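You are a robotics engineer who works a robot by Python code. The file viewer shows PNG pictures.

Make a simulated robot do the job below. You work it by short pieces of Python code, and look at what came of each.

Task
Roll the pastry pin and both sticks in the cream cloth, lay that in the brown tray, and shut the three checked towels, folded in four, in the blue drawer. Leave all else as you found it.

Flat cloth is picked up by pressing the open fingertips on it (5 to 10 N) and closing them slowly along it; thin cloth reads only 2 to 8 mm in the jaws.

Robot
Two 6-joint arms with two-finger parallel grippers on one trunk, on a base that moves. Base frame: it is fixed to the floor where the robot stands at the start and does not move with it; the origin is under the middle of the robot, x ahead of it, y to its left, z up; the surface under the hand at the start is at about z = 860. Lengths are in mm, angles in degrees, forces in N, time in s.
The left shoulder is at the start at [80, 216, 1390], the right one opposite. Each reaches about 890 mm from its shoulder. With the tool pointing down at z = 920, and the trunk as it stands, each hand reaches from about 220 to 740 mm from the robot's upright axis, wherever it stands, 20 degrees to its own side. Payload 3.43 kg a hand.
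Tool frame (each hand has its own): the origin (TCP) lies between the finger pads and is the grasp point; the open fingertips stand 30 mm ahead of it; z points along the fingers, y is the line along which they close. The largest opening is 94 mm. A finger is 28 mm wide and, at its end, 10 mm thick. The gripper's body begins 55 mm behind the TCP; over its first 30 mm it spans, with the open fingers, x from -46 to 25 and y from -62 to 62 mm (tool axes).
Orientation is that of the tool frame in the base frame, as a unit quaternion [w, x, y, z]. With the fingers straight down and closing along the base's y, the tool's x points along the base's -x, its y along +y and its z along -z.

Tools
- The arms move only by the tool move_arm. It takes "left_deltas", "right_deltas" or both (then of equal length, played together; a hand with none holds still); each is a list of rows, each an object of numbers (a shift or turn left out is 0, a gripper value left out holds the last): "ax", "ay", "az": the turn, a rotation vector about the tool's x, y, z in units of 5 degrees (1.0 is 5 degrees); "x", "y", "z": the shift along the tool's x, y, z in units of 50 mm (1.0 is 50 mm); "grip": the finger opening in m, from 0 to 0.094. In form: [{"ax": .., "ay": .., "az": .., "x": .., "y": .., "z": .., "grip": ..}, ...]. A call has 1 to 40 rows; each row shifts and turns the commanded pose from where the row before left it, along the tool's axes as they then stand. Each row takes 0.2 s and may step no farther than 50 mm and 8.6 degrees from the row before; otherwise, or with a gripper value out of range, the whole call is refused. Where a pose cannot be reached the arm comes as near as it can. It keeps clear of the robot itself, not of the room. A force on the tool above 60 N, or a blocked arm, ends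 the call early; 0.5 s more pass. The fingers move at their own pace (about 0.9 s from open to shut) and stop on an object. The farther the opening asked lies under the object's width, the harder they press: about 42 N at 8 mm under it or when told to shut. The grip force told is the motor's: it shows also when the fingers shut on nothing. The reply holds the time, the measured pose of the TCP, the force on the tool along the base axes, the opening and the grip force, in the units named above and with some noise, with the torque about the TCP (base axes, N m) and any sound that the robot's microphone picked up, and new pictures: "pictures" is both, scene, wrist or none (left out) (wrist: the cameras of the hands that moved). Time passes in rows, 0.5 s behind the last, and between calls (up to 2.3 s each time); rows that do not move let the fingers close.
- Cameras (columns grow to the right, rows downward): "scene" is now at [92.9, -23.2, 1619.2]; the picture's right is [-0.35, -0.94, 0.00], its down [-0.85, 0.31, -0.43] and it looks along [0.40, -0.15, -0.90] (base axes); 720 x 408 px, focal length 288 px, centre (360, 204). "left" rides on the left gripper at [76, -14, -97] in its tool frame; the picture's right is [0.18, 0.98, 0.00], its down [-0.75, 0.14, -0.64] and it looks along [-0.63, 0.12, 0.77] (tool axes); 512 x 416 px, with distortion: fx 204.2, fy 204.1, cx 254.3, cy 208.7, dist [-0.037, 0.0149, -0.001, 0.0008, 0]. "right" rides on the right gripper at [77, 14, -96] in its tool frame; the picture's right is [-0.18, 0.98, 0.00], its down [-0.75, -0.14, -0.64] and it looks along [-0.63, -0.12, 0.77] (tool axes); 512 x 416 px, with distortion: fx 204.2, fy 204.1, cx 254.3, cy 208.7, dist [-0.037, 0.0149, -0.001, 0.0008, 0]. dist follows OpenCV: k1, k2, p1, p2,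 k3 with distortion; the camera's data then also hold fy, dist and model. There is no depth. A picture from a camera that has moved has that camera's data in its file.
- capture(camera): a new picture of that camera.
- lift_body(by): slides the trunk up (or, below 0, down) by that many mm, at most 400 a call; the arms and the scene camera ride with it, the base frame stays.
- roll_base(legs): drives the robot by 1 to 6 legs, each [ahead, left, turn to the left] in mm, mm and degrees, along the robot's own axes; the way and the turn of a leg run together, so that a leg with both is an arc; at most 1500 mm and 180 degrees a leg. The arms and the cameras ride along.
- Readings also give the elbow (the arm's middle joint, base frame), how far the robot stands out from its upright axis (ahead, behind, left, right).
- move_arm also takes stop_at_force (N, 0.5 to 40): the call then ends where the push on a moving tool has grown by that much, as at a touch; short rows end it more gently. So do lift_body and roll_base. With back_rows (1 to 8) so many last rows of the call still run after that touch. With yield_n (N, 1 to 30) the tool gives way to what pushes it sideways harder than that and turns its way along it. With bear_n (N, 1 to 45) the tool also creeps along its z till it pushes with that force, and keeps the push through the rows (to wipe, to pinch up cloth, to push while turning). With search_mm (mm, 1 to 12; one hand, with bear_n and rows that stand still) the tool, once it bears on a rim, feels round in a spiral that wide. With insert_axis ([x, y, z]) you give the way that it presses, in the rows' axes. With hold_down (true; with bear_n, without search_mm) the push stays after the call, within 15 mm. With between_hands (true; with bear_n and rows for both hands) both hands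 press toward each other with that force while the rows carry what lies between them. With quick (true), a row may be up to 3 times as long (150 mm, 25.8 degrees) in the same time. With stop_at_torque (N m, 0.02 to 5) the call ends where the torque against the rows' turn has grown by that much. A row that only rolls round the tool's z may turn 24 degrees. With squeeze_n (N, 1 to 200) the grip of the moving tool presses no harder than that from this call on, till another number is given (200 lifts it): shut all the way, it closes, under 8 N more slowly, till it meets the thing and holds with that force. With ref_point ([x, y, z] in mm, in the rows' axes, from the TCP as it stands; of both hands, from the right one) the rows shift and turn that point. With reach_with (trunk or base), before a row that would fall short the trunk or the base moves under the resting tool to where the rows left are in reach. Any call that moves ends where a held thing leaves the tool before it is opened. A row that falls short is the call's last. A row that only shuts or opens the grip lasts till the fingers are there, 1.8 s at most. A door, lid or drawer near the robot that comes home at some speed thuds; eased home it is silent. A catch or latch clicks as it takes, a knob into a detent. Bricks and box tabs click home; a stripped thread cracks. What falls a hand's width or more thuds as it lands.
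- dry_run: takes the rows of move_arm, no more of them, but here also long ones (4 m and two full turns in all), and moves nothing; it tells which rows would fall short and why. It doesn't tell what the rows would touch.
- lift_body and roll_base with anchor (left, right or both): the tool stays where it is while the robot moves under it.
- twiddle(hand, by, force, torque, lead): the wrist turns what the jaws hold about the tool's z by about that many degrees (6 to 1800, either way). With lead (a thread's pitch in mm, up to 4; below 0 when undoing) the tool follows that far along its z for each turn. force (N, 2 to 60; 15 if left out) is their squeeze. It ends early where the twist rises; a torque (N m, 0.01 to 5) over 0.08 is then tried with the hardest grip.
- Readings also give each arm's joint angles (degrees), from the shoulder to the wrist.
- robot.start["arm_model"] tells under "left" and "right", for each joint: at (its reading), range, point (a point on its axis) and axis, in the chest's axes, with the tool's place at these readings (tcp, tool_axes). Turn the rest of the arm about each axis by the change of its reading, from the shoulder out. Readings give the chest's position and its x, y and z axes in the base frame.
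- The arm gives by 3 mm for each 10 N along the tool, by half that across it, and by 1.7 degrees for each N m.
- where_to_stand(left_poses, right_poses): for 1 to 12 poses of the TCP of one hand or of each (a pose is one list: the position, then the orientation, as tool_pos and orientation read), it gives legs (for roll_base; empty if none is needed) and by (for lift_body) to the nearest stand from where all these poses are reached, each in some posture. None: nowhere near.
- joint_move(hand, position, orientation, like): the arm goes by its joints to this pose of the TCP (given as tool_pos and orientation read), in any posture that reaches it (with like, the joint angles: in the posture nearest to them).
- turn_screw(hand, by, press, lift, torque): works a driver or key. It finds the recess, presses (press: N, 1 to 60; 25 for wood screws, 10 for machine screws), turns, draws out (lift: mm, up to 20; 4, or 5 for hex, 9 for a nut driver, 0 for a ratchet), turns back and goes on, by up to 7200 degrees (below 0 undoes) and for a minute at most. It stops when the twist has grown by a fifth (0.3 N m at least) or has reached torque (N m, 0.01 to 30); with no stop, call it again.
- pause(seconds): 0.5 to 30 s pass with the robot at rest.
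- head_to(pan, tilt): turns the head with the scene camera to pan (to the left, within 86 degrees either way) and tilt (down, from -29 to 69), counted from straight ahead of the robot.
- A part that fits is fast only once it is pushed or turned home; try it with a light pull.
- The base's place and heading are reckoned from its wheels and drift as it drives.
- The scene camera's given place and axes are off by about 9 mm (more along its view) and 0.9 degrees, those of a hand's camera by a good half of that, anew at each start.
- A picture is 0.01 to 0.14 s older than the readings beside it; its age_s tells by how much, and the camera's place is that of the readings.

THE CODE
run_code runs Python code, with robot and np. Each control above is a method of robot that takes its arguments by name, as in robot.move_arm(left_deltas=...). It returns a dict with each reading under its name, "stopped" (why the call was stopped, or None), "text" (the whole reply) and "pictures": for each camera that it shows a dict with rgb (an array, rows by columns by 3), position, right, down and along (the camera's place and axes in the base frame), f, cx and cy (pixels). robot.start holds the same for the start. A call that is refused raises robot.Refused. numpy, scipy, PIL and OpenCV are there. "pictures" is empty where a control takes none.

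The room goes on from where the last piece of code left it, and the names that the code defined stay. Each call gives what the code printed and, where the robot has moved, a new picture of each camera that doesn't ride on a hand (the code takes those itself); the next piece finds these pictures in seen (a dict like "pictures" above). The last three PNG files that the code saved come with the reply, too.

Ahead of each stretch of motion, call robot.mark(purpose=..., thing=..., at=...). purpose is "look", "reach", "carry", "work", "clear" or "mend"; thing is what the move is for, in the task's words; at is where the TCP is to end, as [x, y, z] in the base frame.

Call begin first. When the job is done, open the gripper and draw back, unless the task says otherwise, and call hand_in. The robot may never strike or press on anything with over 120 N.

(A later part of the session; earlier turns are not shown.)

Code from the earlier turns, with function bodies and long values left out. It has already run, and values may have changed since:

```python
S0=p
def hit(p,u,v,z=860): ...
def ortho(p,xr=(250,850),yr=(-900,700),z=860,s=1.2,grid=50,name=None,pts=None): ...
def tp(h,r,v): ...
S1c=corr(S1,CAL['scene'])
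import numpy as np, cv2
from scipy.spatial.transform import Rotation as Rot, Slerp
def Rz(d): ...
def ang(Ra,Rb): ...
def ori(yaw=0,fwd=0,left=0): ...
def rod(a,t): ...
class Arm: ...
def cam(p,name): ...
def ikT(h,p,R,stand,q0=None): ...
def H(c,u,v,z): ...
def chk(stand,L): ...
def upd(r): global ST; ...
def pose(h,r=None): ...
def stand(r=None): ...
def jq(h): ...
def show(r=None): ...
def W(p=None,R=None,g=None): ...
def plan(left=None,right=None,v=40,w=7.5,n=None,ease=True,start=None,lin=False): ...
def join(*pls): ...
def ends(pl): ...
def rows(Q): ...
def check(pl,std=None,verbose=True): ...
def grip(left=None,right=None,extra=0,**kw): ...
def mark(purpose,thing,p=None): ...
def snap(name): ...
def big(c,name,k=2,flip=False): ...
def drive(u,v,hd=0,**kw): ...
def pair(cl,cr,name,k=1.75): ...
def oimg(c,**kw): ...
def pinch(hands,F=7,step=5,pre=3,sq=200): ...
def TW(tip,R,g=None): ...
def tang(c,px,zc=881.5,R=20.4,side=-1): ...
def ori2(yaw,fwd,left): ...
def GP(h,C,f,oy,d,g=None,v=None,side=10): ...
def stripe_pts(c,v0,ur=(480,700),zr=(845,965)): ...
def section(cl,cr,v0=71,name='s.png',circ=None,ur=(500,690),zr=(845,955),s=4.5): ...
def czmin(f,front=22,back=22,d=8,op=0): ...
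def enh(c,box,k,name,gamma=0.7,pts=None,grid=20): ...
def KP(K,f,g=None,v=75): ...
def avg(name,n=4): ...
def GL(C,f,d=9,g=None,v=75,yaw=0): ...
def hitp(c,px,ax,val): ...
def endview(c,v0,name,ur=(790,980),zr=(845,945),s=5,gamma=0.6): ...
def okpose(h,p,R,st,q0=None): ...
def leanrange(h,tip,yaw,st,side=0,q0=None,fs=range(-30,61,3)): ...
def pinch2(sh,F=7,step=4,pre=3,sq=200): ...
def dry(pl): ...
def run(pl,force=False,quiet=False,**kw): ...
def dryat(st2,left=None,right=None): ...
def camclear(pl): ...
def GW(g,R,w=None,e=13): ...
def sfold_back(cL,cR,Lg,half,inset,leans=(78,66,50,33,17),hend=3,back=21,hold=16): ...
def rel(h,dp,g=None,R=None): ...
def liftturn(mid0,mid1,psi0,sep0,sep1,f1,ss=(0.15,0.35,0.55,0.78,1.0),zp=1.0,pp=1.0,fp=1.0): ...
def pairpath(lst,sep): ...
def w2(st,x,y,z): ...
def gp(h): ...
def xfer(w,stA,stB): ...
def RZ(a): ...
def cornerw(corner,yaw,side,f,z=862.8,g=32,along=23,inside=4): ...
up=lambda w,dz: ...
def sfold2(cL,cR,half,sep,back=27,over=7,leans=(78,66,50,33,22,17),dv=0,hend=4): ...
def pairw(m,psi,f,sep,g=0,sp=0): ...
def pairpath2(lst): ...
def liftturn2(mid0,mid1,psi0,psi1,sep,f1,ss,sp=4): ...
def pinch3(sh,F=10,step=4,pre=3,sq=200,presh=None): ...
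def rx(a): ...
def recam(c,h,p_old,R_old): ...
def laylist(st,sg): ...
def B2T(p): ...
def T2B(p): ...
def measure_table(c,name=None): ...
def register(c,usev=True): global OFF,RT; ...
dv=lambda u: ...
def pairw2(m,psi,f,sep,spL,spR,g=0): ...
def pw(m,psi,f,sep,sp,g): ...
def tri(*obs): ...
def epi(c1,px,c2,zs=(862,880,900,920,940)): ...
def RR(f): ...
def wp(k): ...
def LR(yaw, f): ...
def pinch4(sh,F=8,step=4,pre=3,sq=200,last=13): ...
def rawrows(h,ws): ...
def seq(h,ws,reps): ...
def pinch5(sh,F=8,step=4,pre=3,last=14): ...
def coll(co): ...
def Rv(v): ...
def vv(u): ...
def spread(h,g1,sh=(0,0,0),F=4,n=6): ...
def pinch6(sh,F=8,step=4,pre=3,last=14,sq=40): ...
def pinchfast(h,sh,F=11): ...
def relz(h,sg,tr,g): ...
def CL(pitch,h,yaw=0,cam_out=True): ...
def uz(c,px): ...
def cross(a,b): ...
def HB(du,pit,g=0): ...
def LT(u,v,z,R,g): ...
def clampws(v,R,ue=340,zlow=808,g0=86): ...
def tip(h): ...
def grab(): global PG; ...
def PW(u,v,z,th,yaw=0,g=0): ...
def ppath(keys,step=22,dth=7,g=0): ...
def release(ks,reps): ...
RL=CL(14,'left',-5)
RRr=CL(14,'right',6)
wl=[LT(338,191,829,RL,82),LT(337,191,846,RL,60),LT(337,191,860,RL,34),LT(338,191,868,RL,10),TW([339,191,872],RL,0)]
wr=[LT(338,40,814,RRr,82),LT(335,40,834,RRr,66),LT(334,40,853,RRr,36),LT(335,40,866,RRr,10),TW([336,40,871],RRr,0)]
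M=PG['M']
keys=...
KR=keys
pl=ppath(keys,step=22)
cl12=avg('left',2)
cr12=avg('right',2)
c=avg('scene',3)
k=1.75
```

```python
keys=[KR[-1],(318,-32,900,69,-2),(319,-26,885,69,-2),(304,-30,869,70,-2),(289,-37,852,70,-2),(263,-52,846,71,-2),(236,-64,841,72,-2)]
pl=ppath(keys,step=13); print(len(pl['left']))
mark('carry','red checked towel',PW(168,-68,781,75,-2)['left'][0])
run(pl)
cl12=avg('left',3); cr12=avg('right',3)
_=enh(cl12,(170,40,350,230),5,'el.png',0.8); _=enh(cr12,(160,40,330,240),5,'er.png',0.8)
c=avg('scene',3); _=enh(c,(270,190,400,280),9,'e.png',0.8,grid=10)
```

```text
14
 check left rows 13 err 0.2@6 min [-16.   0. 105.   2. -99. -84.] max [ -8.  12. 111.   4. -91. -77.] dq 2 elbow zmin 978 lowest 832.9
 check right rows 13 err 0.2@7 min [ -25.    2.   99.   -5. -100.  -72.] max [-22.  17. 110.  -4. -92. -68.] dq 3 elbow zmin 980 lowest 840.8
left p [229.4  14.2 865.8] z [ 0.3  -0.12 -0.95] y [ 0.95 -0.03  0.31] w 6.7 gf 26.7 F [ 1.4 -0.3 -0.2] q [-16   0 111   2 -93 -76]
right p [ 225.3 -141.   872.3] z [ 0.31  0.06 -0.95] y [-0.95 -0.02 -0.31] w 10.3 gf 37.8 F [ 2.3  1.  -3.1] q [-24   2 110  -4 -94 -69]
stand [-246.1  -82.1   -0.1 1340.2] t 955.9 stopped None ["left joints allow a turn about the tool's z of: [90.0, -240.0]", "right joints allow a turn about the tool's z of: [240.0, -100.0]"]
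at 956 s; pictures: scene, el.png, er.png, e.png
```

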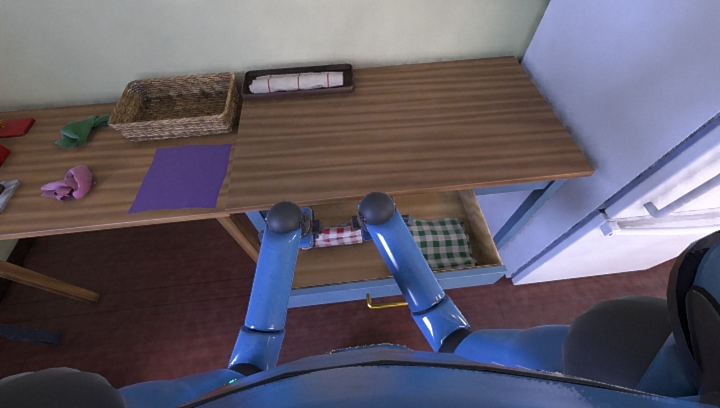

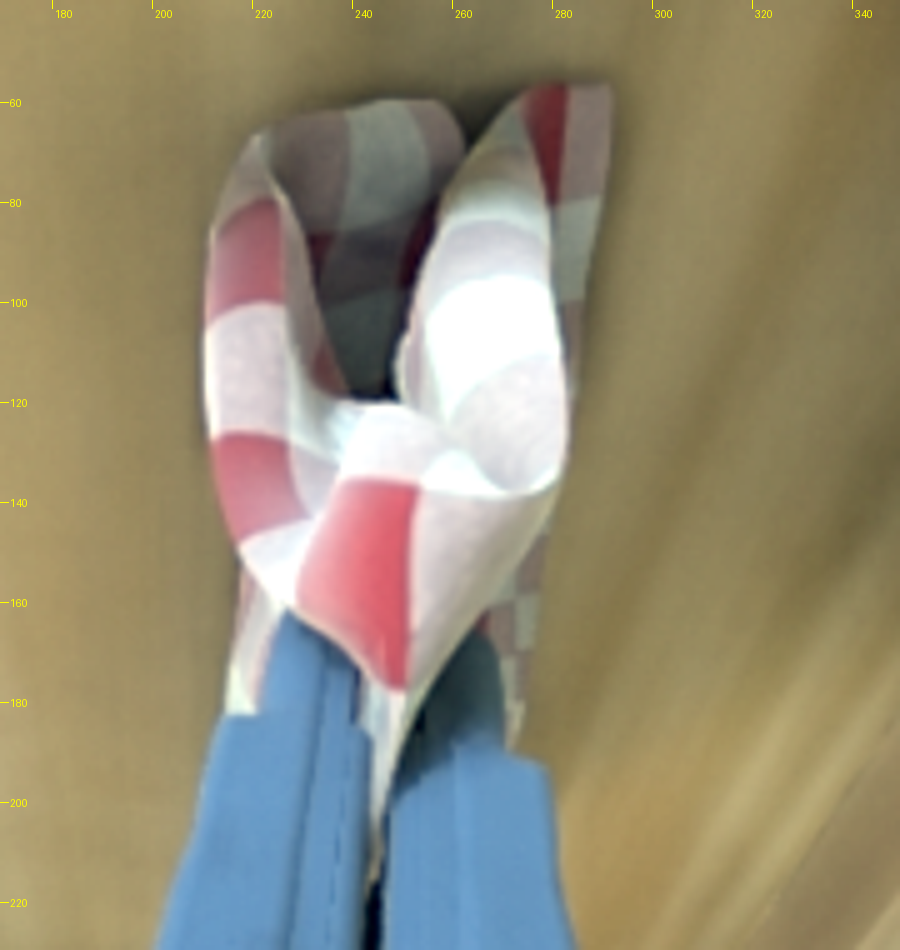

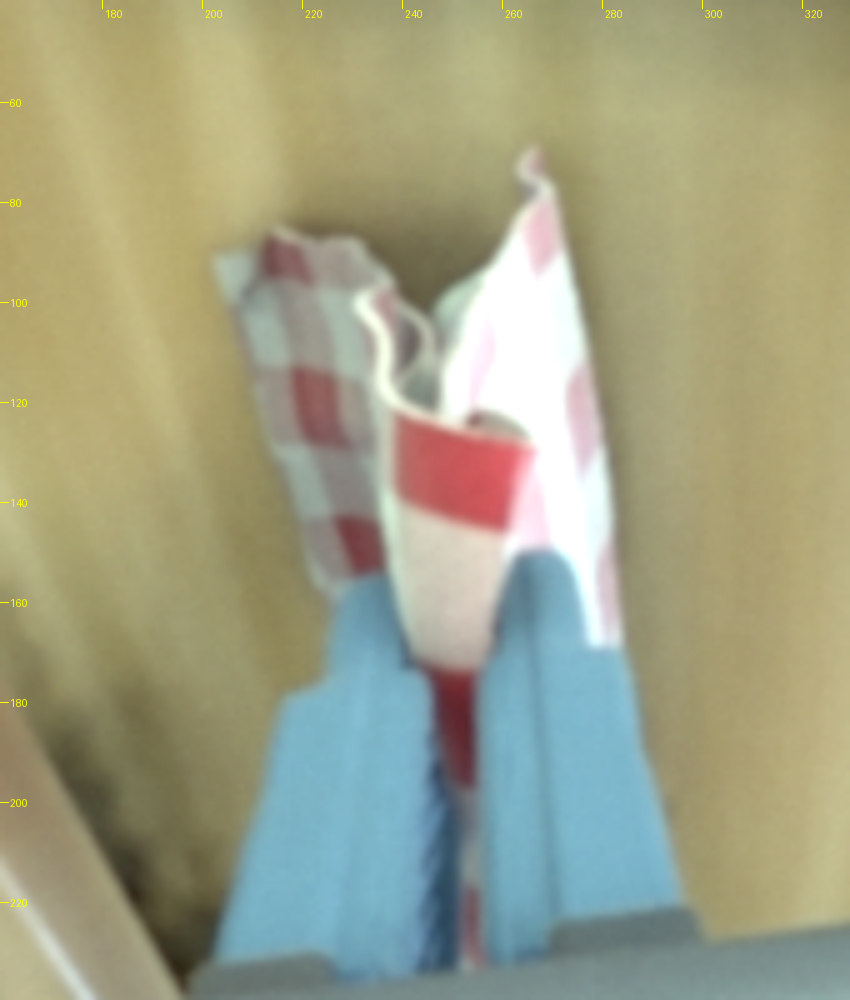

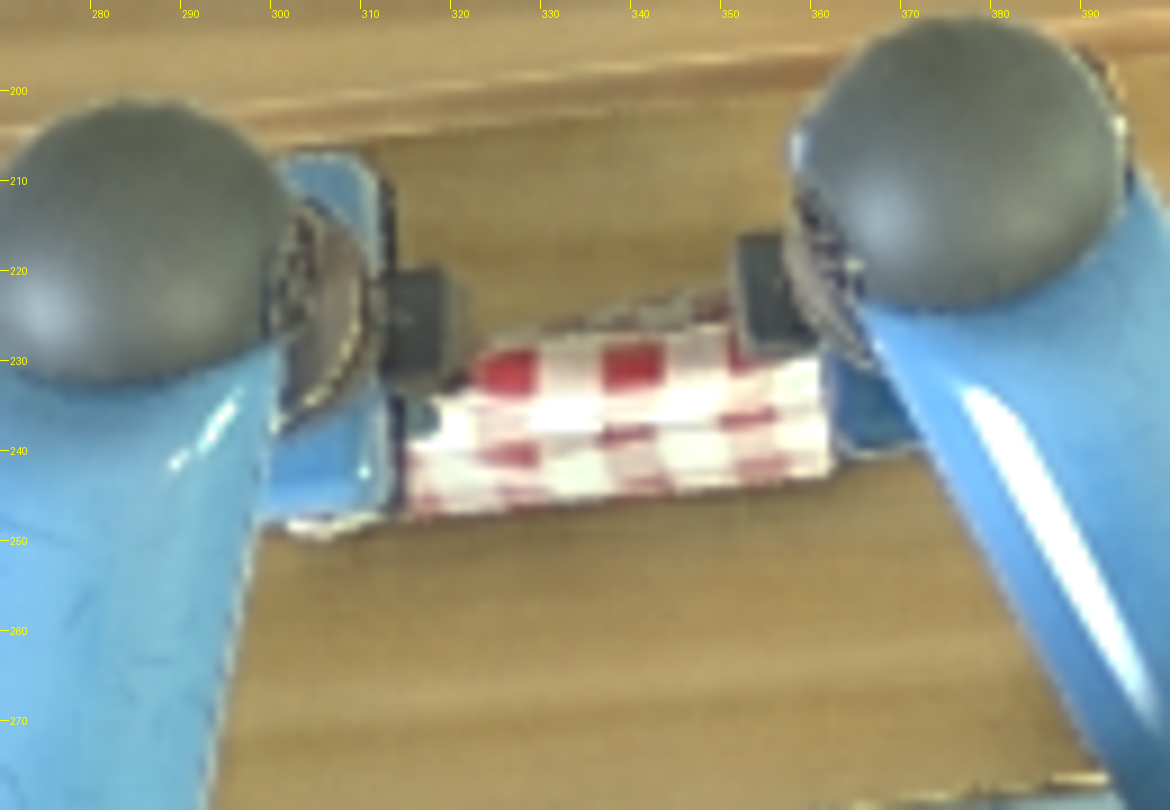

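```python
keys=[(236,-64,841,72,-2),(213,-64,831,73,-2),(189,-64,809,74,-2),(168,-64,781,75,-2)]
pl=ppath(keys,step=12); print(len(pl['left']))
mark('carry','red checked towel',pl['left'][-1][0])
run(pl)
cl12=avg('left',2); cr12=avg('right',2); _=pair(cl12,cr12,'p.png')
_=enh(cl12,(190,50,400,230),5,'el.png',0.8); _=enh(cr12,(115,50,315,230),5,'er.png',0.8)
```

```text
10
 check left rows 9 err 0.2@8 min [-19. -10. 111.   2. -93. -76.] max [-16.   0. 114.   2. -85. -74.] dq 1 elbow zmin 976 lowest 773.3
 check right rows 9 err 0.2@8 min [-28.  -7. 110.  -4. -95. -69.] max [-24.   2. 113.  -4. -88. -64.] dq 1 elbow zmin 976 lowest 781.4
left p [161.5  15.1 806.2] z [ 0.25 -0.12 -0.96] y [ 0.97 -0.03  0.26] w 6.7 gf 26.5 F [ 0.1 -1.7  0.6] q [-19 -10 112   2 -85 -74]
right p [ 158.5 -141.8  813.9] z [ 0.27  0.06 -0.96] y [-0.96 -0.01 -0.27] w 10.3 gf 37.6 F [ 1.7  1.3 -1.8] q [-28  -8 110  -4 -88 -64]
stand [-246.4  -82.1   -0.1 1340.2] t 958.1 stopped None ["left joints allow a turn about the tool's z of: [90.0, -240.0]", "right joints allow a turn about the tool's z of: [230.0, -100.0]"]
at 958 s; pictures: scene, p.png, el.png, er.png
```

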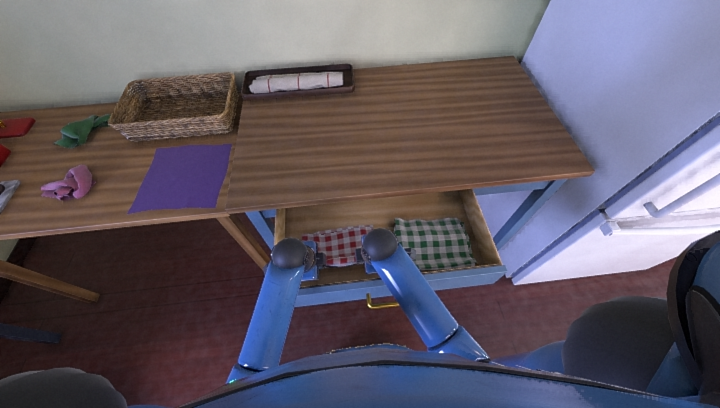

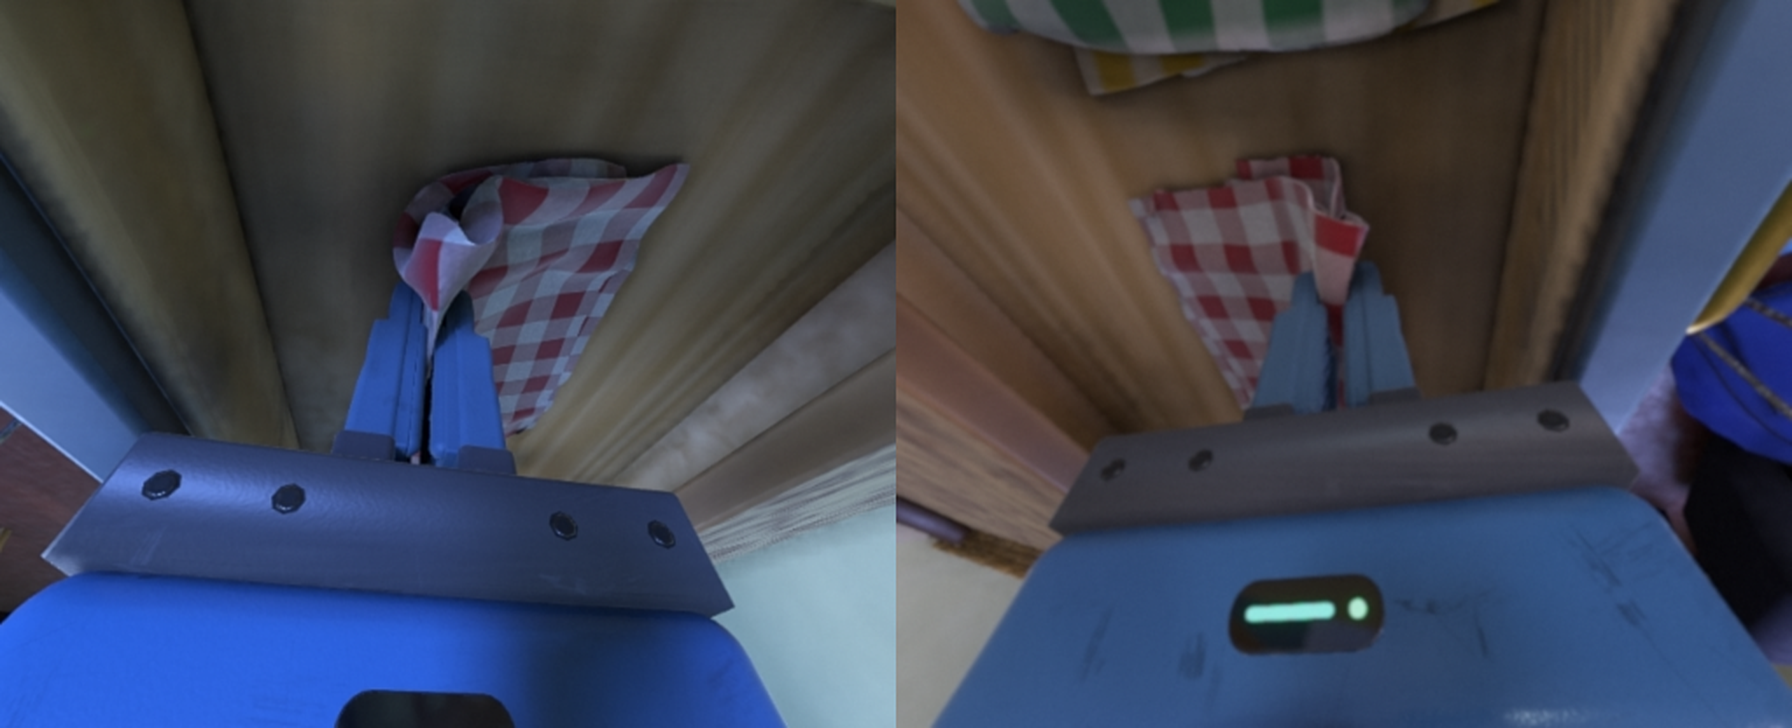

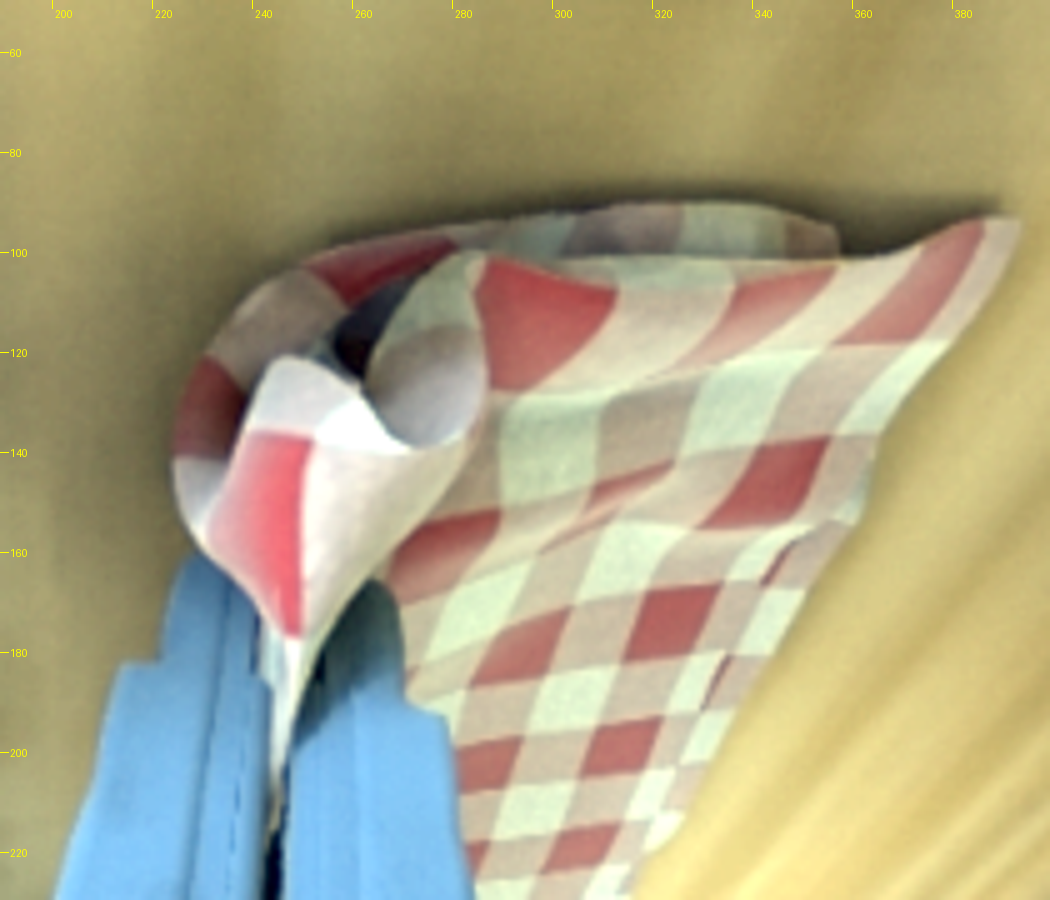

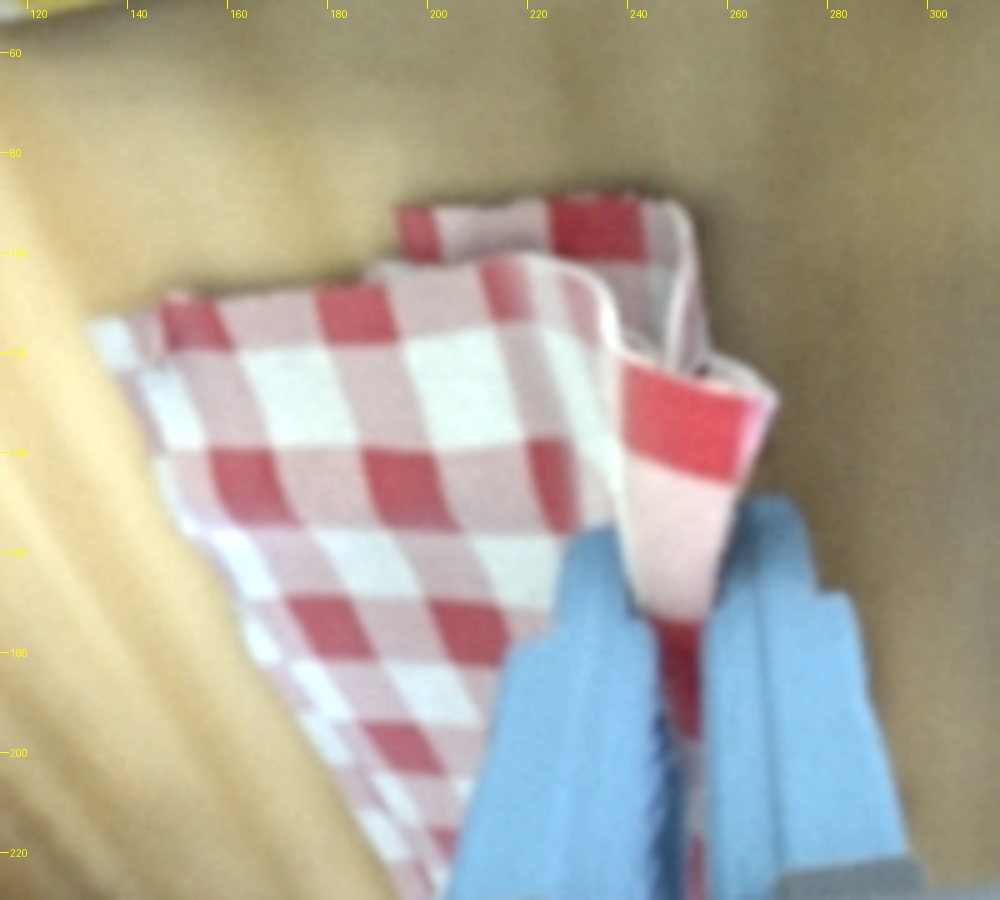

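```python
print('top far-right',hit(cr12,148,108,742).round(0),hit(cr12,132,114,740).round(0),'bottom far-right',hit(cr12,194,91,734).round(0),' left: top',hit(cl12,394,93,740).round(0),'bottom',hit(cl12,357,95,738).round(0))
pl=release([(160,-64,779,76,-2,0),(155,-64,780,76,-2,28),(155,-64,780,76,-2,28),(150,-64,805,76,-2,33),(143,-64,838,74,-2,38),(150,-64,885,64,-1,50)],[1,1,1,2,2,2])
mark('clear','red checked towel',pl['left'][-1][0])
run(pl)
cl13=avg('left',4); cr13=avg('right',4); _=pair(cl13,cr13,'p.png')
c=avg('scene',3)
_=enh(cl13,(130,30,370,250),4,'el.png',0.8); _=enh(cr13,(160,20,380,240),4,'er.png',0.8)
```

```text
top far-right [ 271. -178.  742.] [ 295. -174.  740.] bottom far-right [ 224. -185.  734.]  left: top [291.  64. 740.] bottom [260.  59. 738.]
 check left rows 9 err 0.1@1 min [-24. -16. 111.  -5. -94. -74.] max [-19. -10. 133.   2. -85. -70.] dq 5 elbow zmin 977 lowest 769.0
 check right rows 9 err 0.1@1 min [-33. -12. 111. -10. -97. -64.] max [-28.  -8. 131.  -3. -88. -62.] dq 4 elbow zmin 976 lowest 777.2
left p [138.3  14.2 909.4] z [ 0.43 -0.1  -0.9 ] y [ 0.9  -0.04  0.43] w 50.4 gf 0.1 F [-1.3  0.5  1.2] q [-24 -15 133  -5 -92 -70]
right p [ 135.7 -141.7  914.3] z [ 0.43  0.08 -0.9 ] y [-0.9  -0.02 -0.43] w 50.4 gf 0.0 F [ 1.8  0.3 -3.8] q [-33 -12 131 -10 -94 -62]
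stand [-246.7  -82.    -0.1 1340.2] t 960.9 stopped None ["left joints allow a turn about the tool's z of: [100.0, -240.0]", "right joints allow a turn about the tool's z of: [230.0, -110.0]"]
at 961 s; pictures: scene, p.png, el.png, er.png
```

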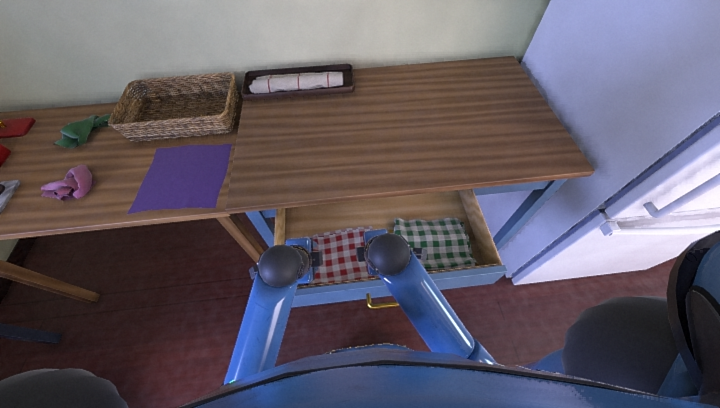

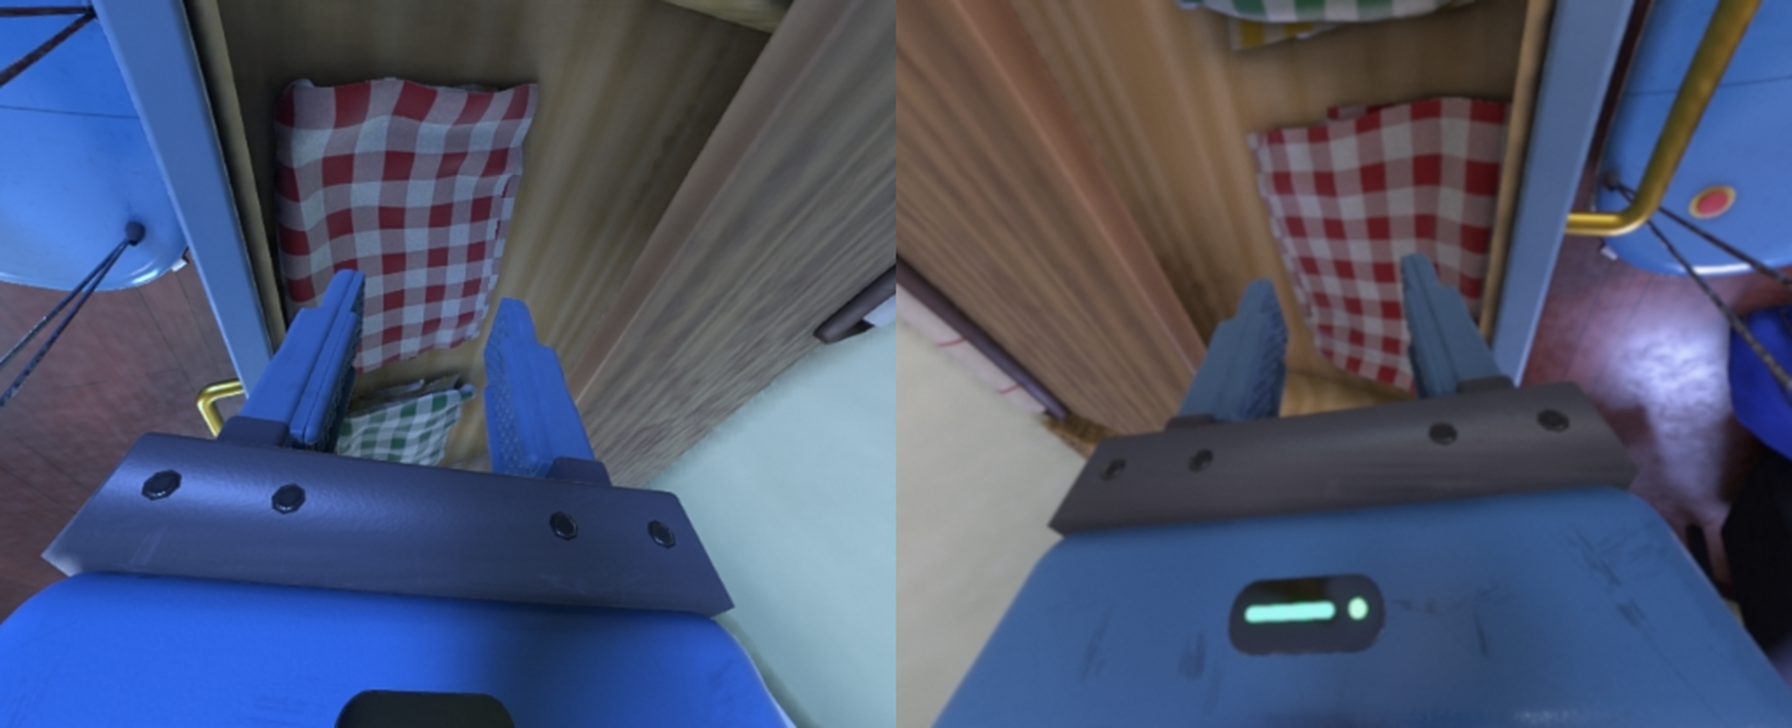

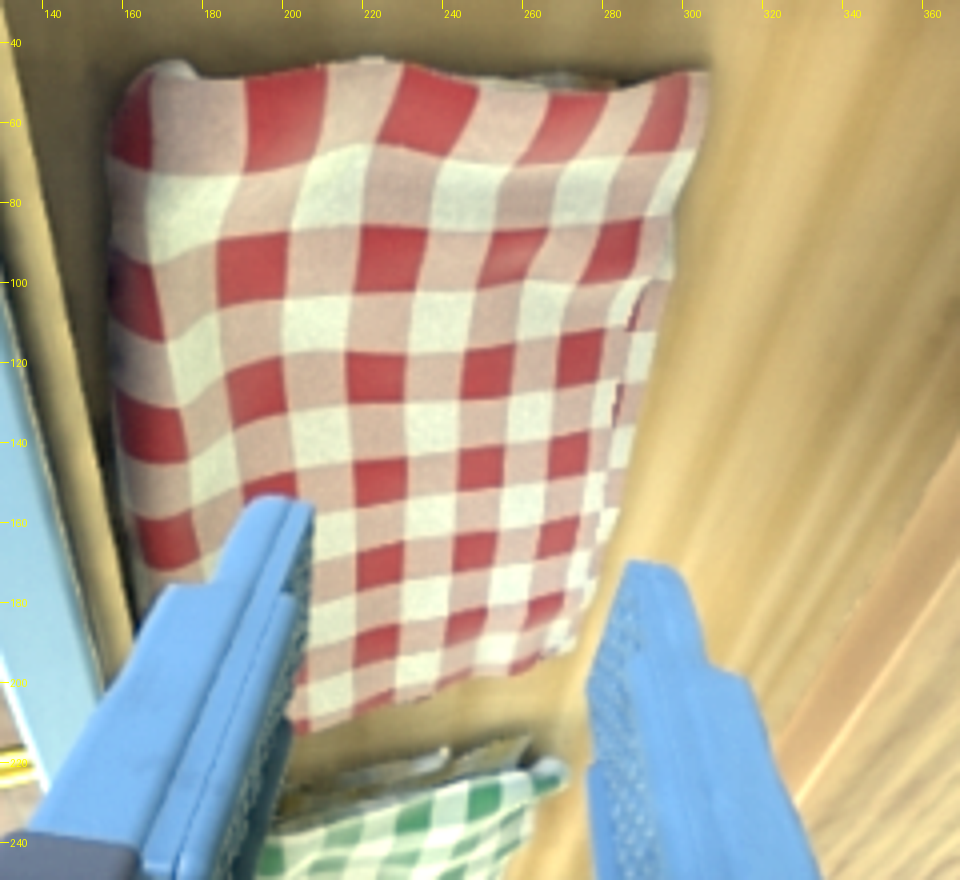

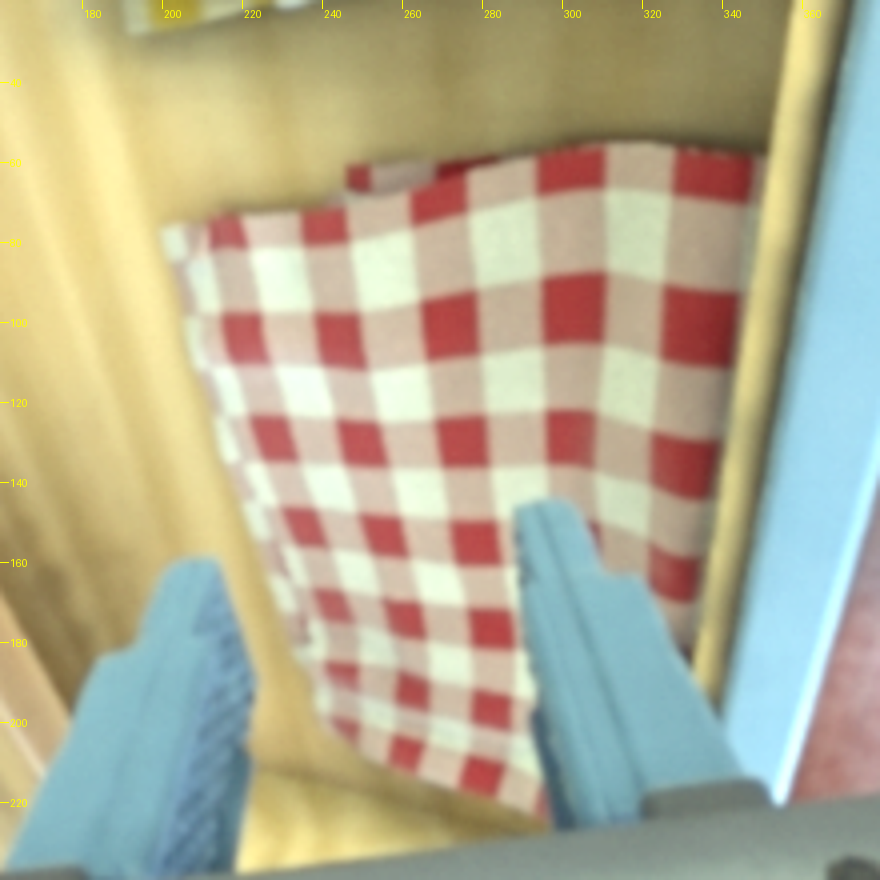

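```python
_=ortho(cr13,(80,330),(-230,100),z=741,s=3.4,grid=20,name='o1.png')
_=ortho(cl13,(80,330),(-230,100),z=745,s=3.4,grid=20,name='o2.png')
print('top',hit(cr13,211,74,742).round(0),'2nd',hit(cr13,200,76,739).round(0),'bottom',hit(cr13,246,61,734).round(0),'3rd',hit(cr13,242,68,736).round(0))
_=enh(cr13,(190,45,300,100),10,'er.png',0.8,grid=10)
```

```text
top [ 273. -173.  742.] 2nd [ 294. -171.  739.] bottom [ 223. -181.  734.] 3rd [ 229. -175.  736.]
at 961 s; pictures: o1.png, o2.png, er.png
```

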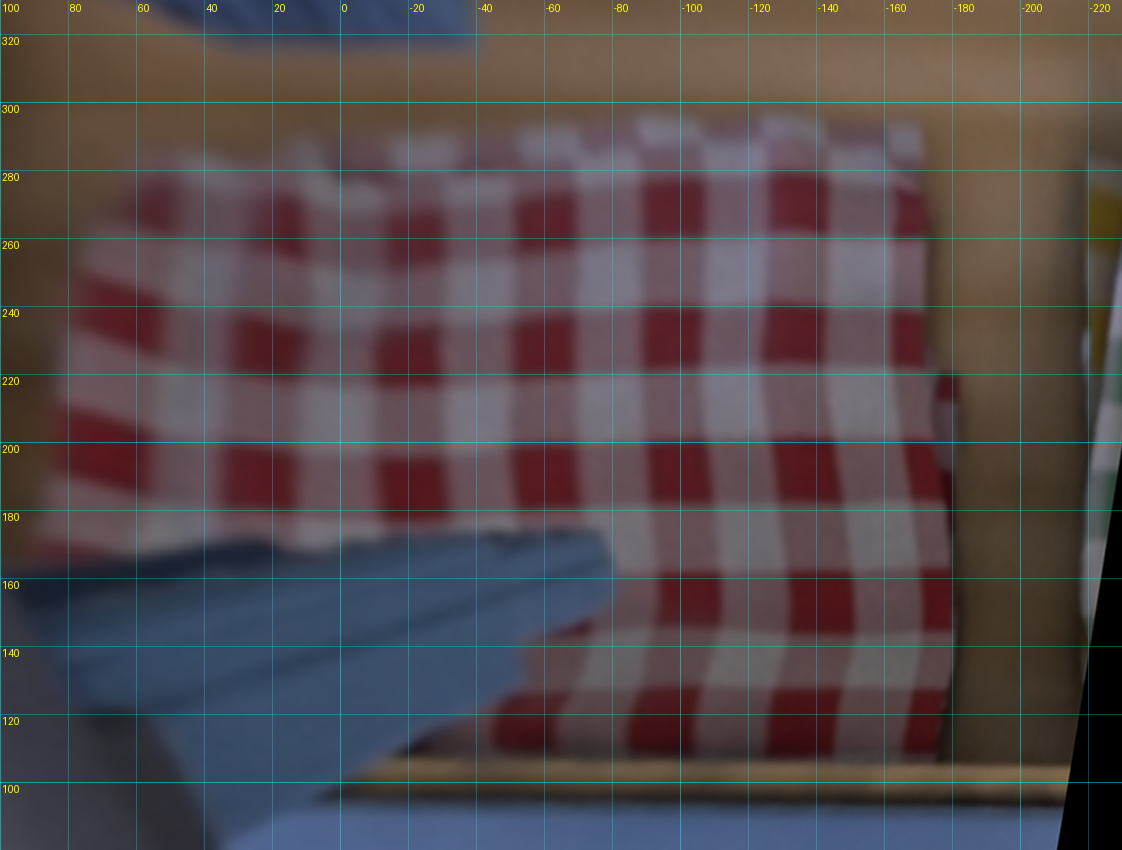

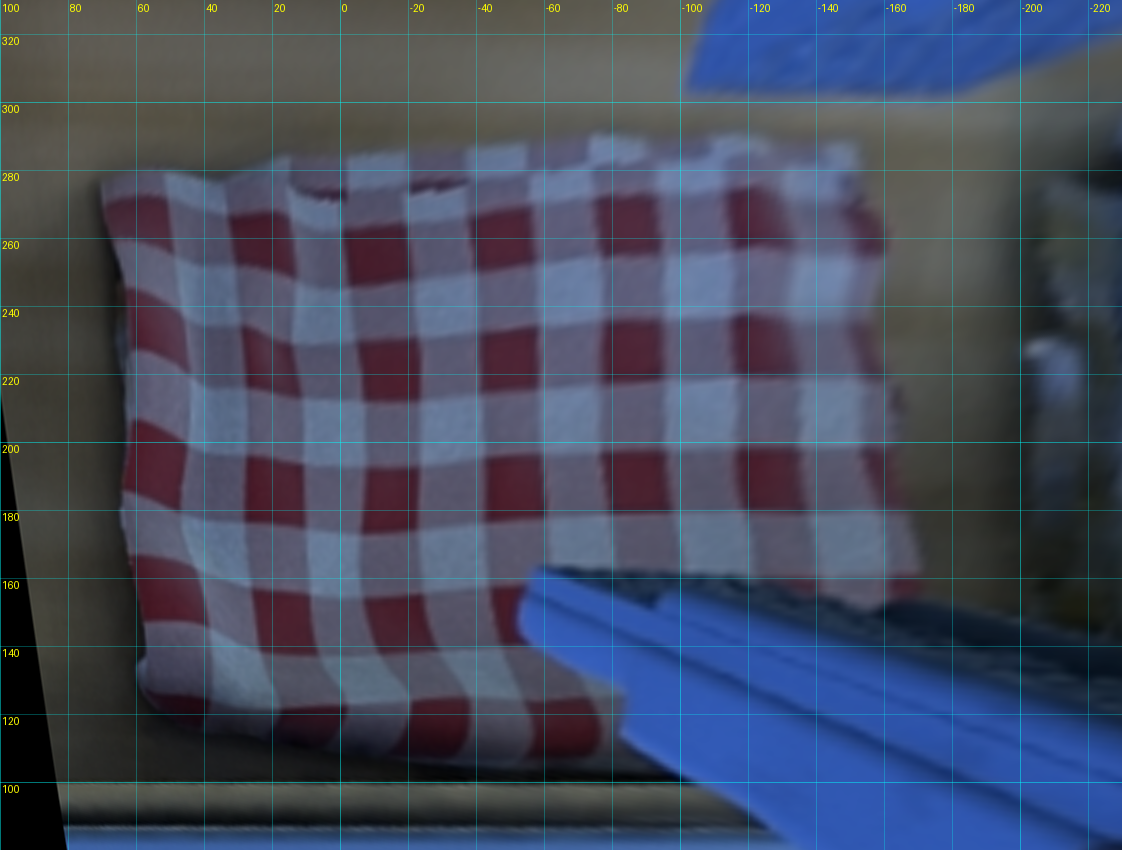

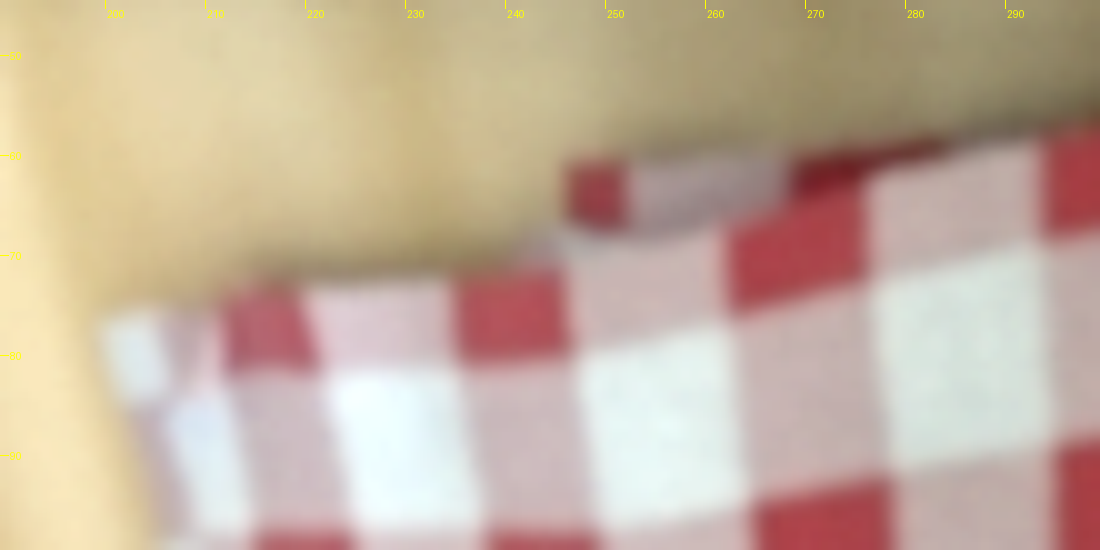

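```python
_=ortho(S1c,(300,1000),(-950,150),z=862,s=1.4,grid=50,name='o1.png')
_=ortho(S0,(300,1000),(-800,500),z=862,s=1.2,grid=50,name='o2.png')
```

```text
at 961 s; pictures: o1.png, o2.png
```

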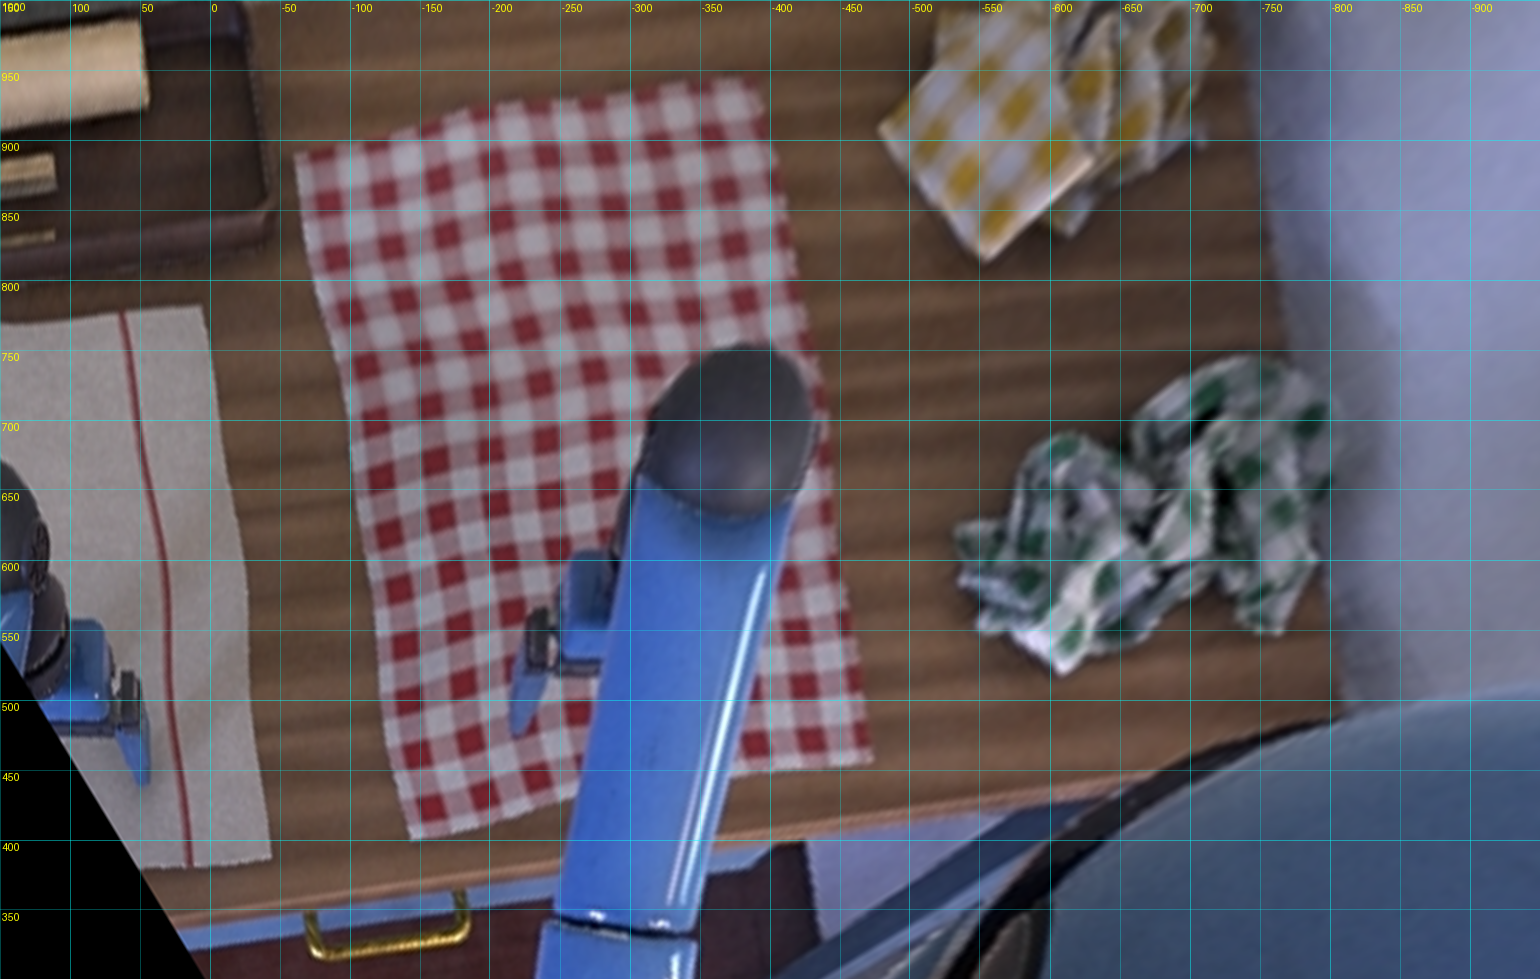

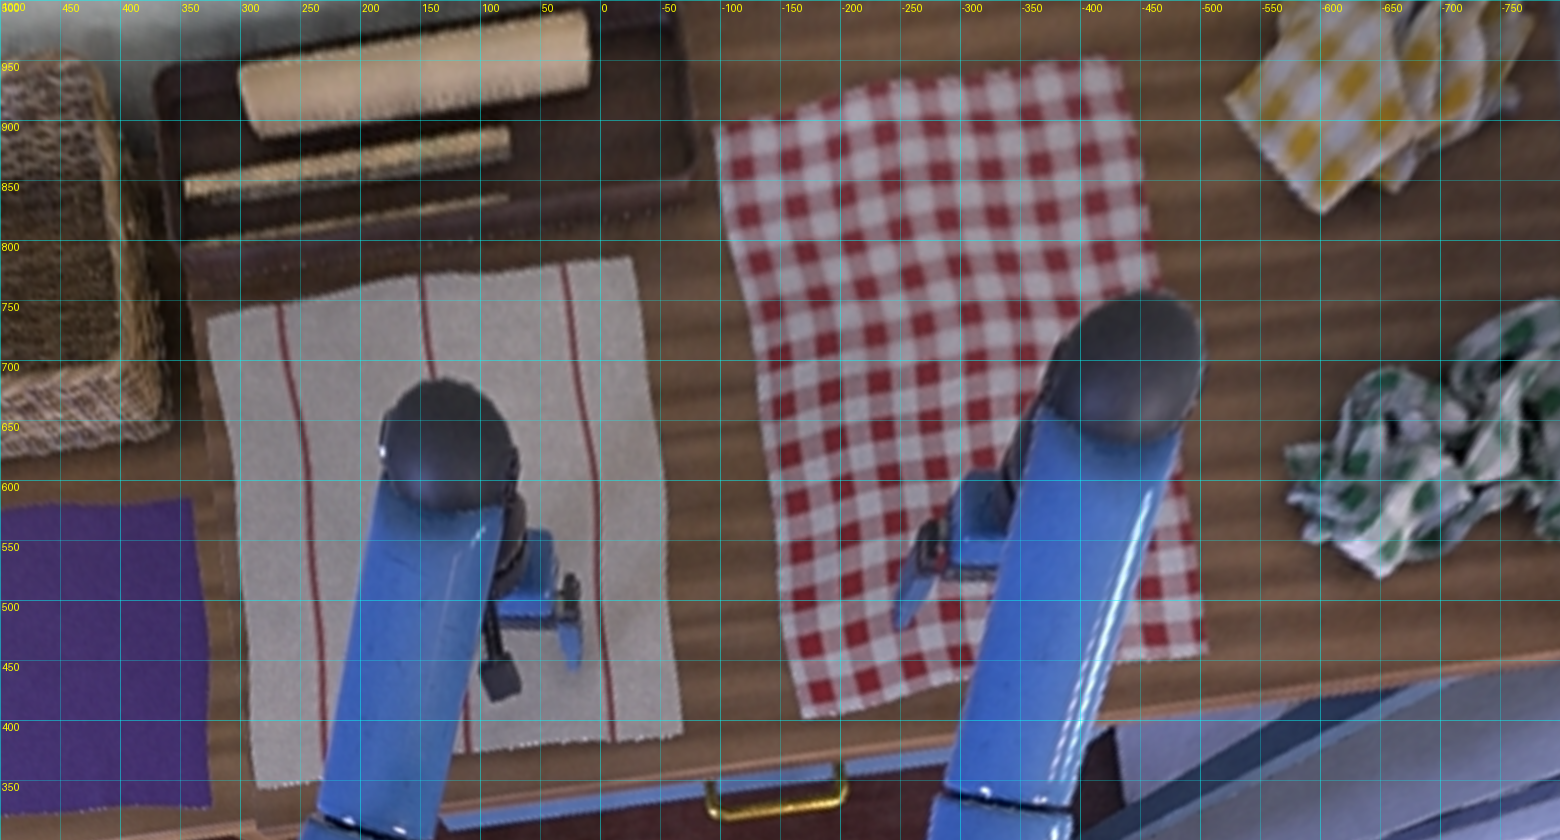

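```python
def CS(th,h,sp=3):
    """clamp orientation with splay about the closing axis"""
    return Rot.from_euler('y',th,degrees=True).as_matrix()@CL(0,h,-sp if h=='left' else sp)
def bearrows(h,d,n,pre=2,post=0):
    R=pose(h)[1]; dd=R.T@np.array(d,float)/n/50
    return [{'x':0.0}]*pre+[{'x':float(dd[0]),'y':float(dd[1]),'z':float(dd[2])}]*n+[{'x':0.0}]*post
print(CS(68,'left').round(2))
wl=[TW([205,22,810],CS(68,'left'),0),TW([226,22,756],CS(68,'left'),0)]
wr=[TW([195,-138,810],CS(68,'right'),0),TW([208,-138,754],CS(68,'right'),0)]
mark('mend','red checked towel',wl[-1][0])
run(plan(left=wl,right=wr,v=28))
r=upd(robot.move_arm(left_deltas=[{'x':0.0}]*4,right_deltas=[{'x':0.0}]*4,bear_n=4)); show(); print(tip('left'),tip('right'))
cl14=avg('left',2); cr14=avg('right',2); _=pair(cl14,cr14,'p.png')
```

```text
[[ 0.02  0.93  0.37]
 [ 1.    0.   -0.05]
 [-0.05  0.37 -0.93]]
 check left rows 7 err 0.2@1 min [-24. -15. 102.  -5. -92. -72.] max [-18.  -6. 133.  -4. -74. -70.] dq 5 elbow zmin 976 lowest 751.6
 check right rows 7 err 0.2@1 min [-33. -12. 101. -10. -94. -63.] max [-27.  -5. 131.  -7. -75. -62.] dq 5 elbow zmin 976 lowest 749.6
left p [214.9  24.  783.7] z [ 0.38 -0.05 -0.92] y [0.92 0.   0.38] w 0.0 gf 32.7 F [-1.1 -0.1  1.6] q [-18  -6 102  -4 -74 -72]
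right p [ 197.  -139.2  781.7] z [ 0.38  0.05 -0.92] y [-0.93  0.   -0.38] w 0.0 gf 30.7 F [ 1.4  1.8 -2. ] q [-27  -5 101  -8 -75 -62]
stand [-246.5  -82.1   -0.1 1340.2] t 962.9 stopped None ["left joints allow a turn about the tool's z of: [100.0, -240.0]", "right joints allow a turn about the tool's z of: [230.0, -110.0]"]
left p [215.2  24.  782.2] z [ 0.38 -0.05 -0.92] y [0.92 0.   0.38] w 0.0 gf 32.4 F [-0.8 -0.2  2. ] q [-18  -6 102  -4 -73 -72]
right p [ 199.6 -138.8  774.3] z [ 0.38  0.05 -0.92] y [-0.93  0.   -0.38] w 0.0 gf 30.6 F [ 2.   1.4 -1.8] q [-27  -5 100  -8 -73 -62]
stand [-246.3  -82.1   -0.1 1340.2] t 964.1 stopped None ["left joints allow a turn about the tool's z of: [100.0, -240.0]", "right joints allow a turn about the tool's z of: [230.0, -110.0]"]
[226.60004928  22.38599839 754.51356842] [ 210.93806178 -137.23419082  746.55361712]
at 964 s; pictures: scene, p.png
```

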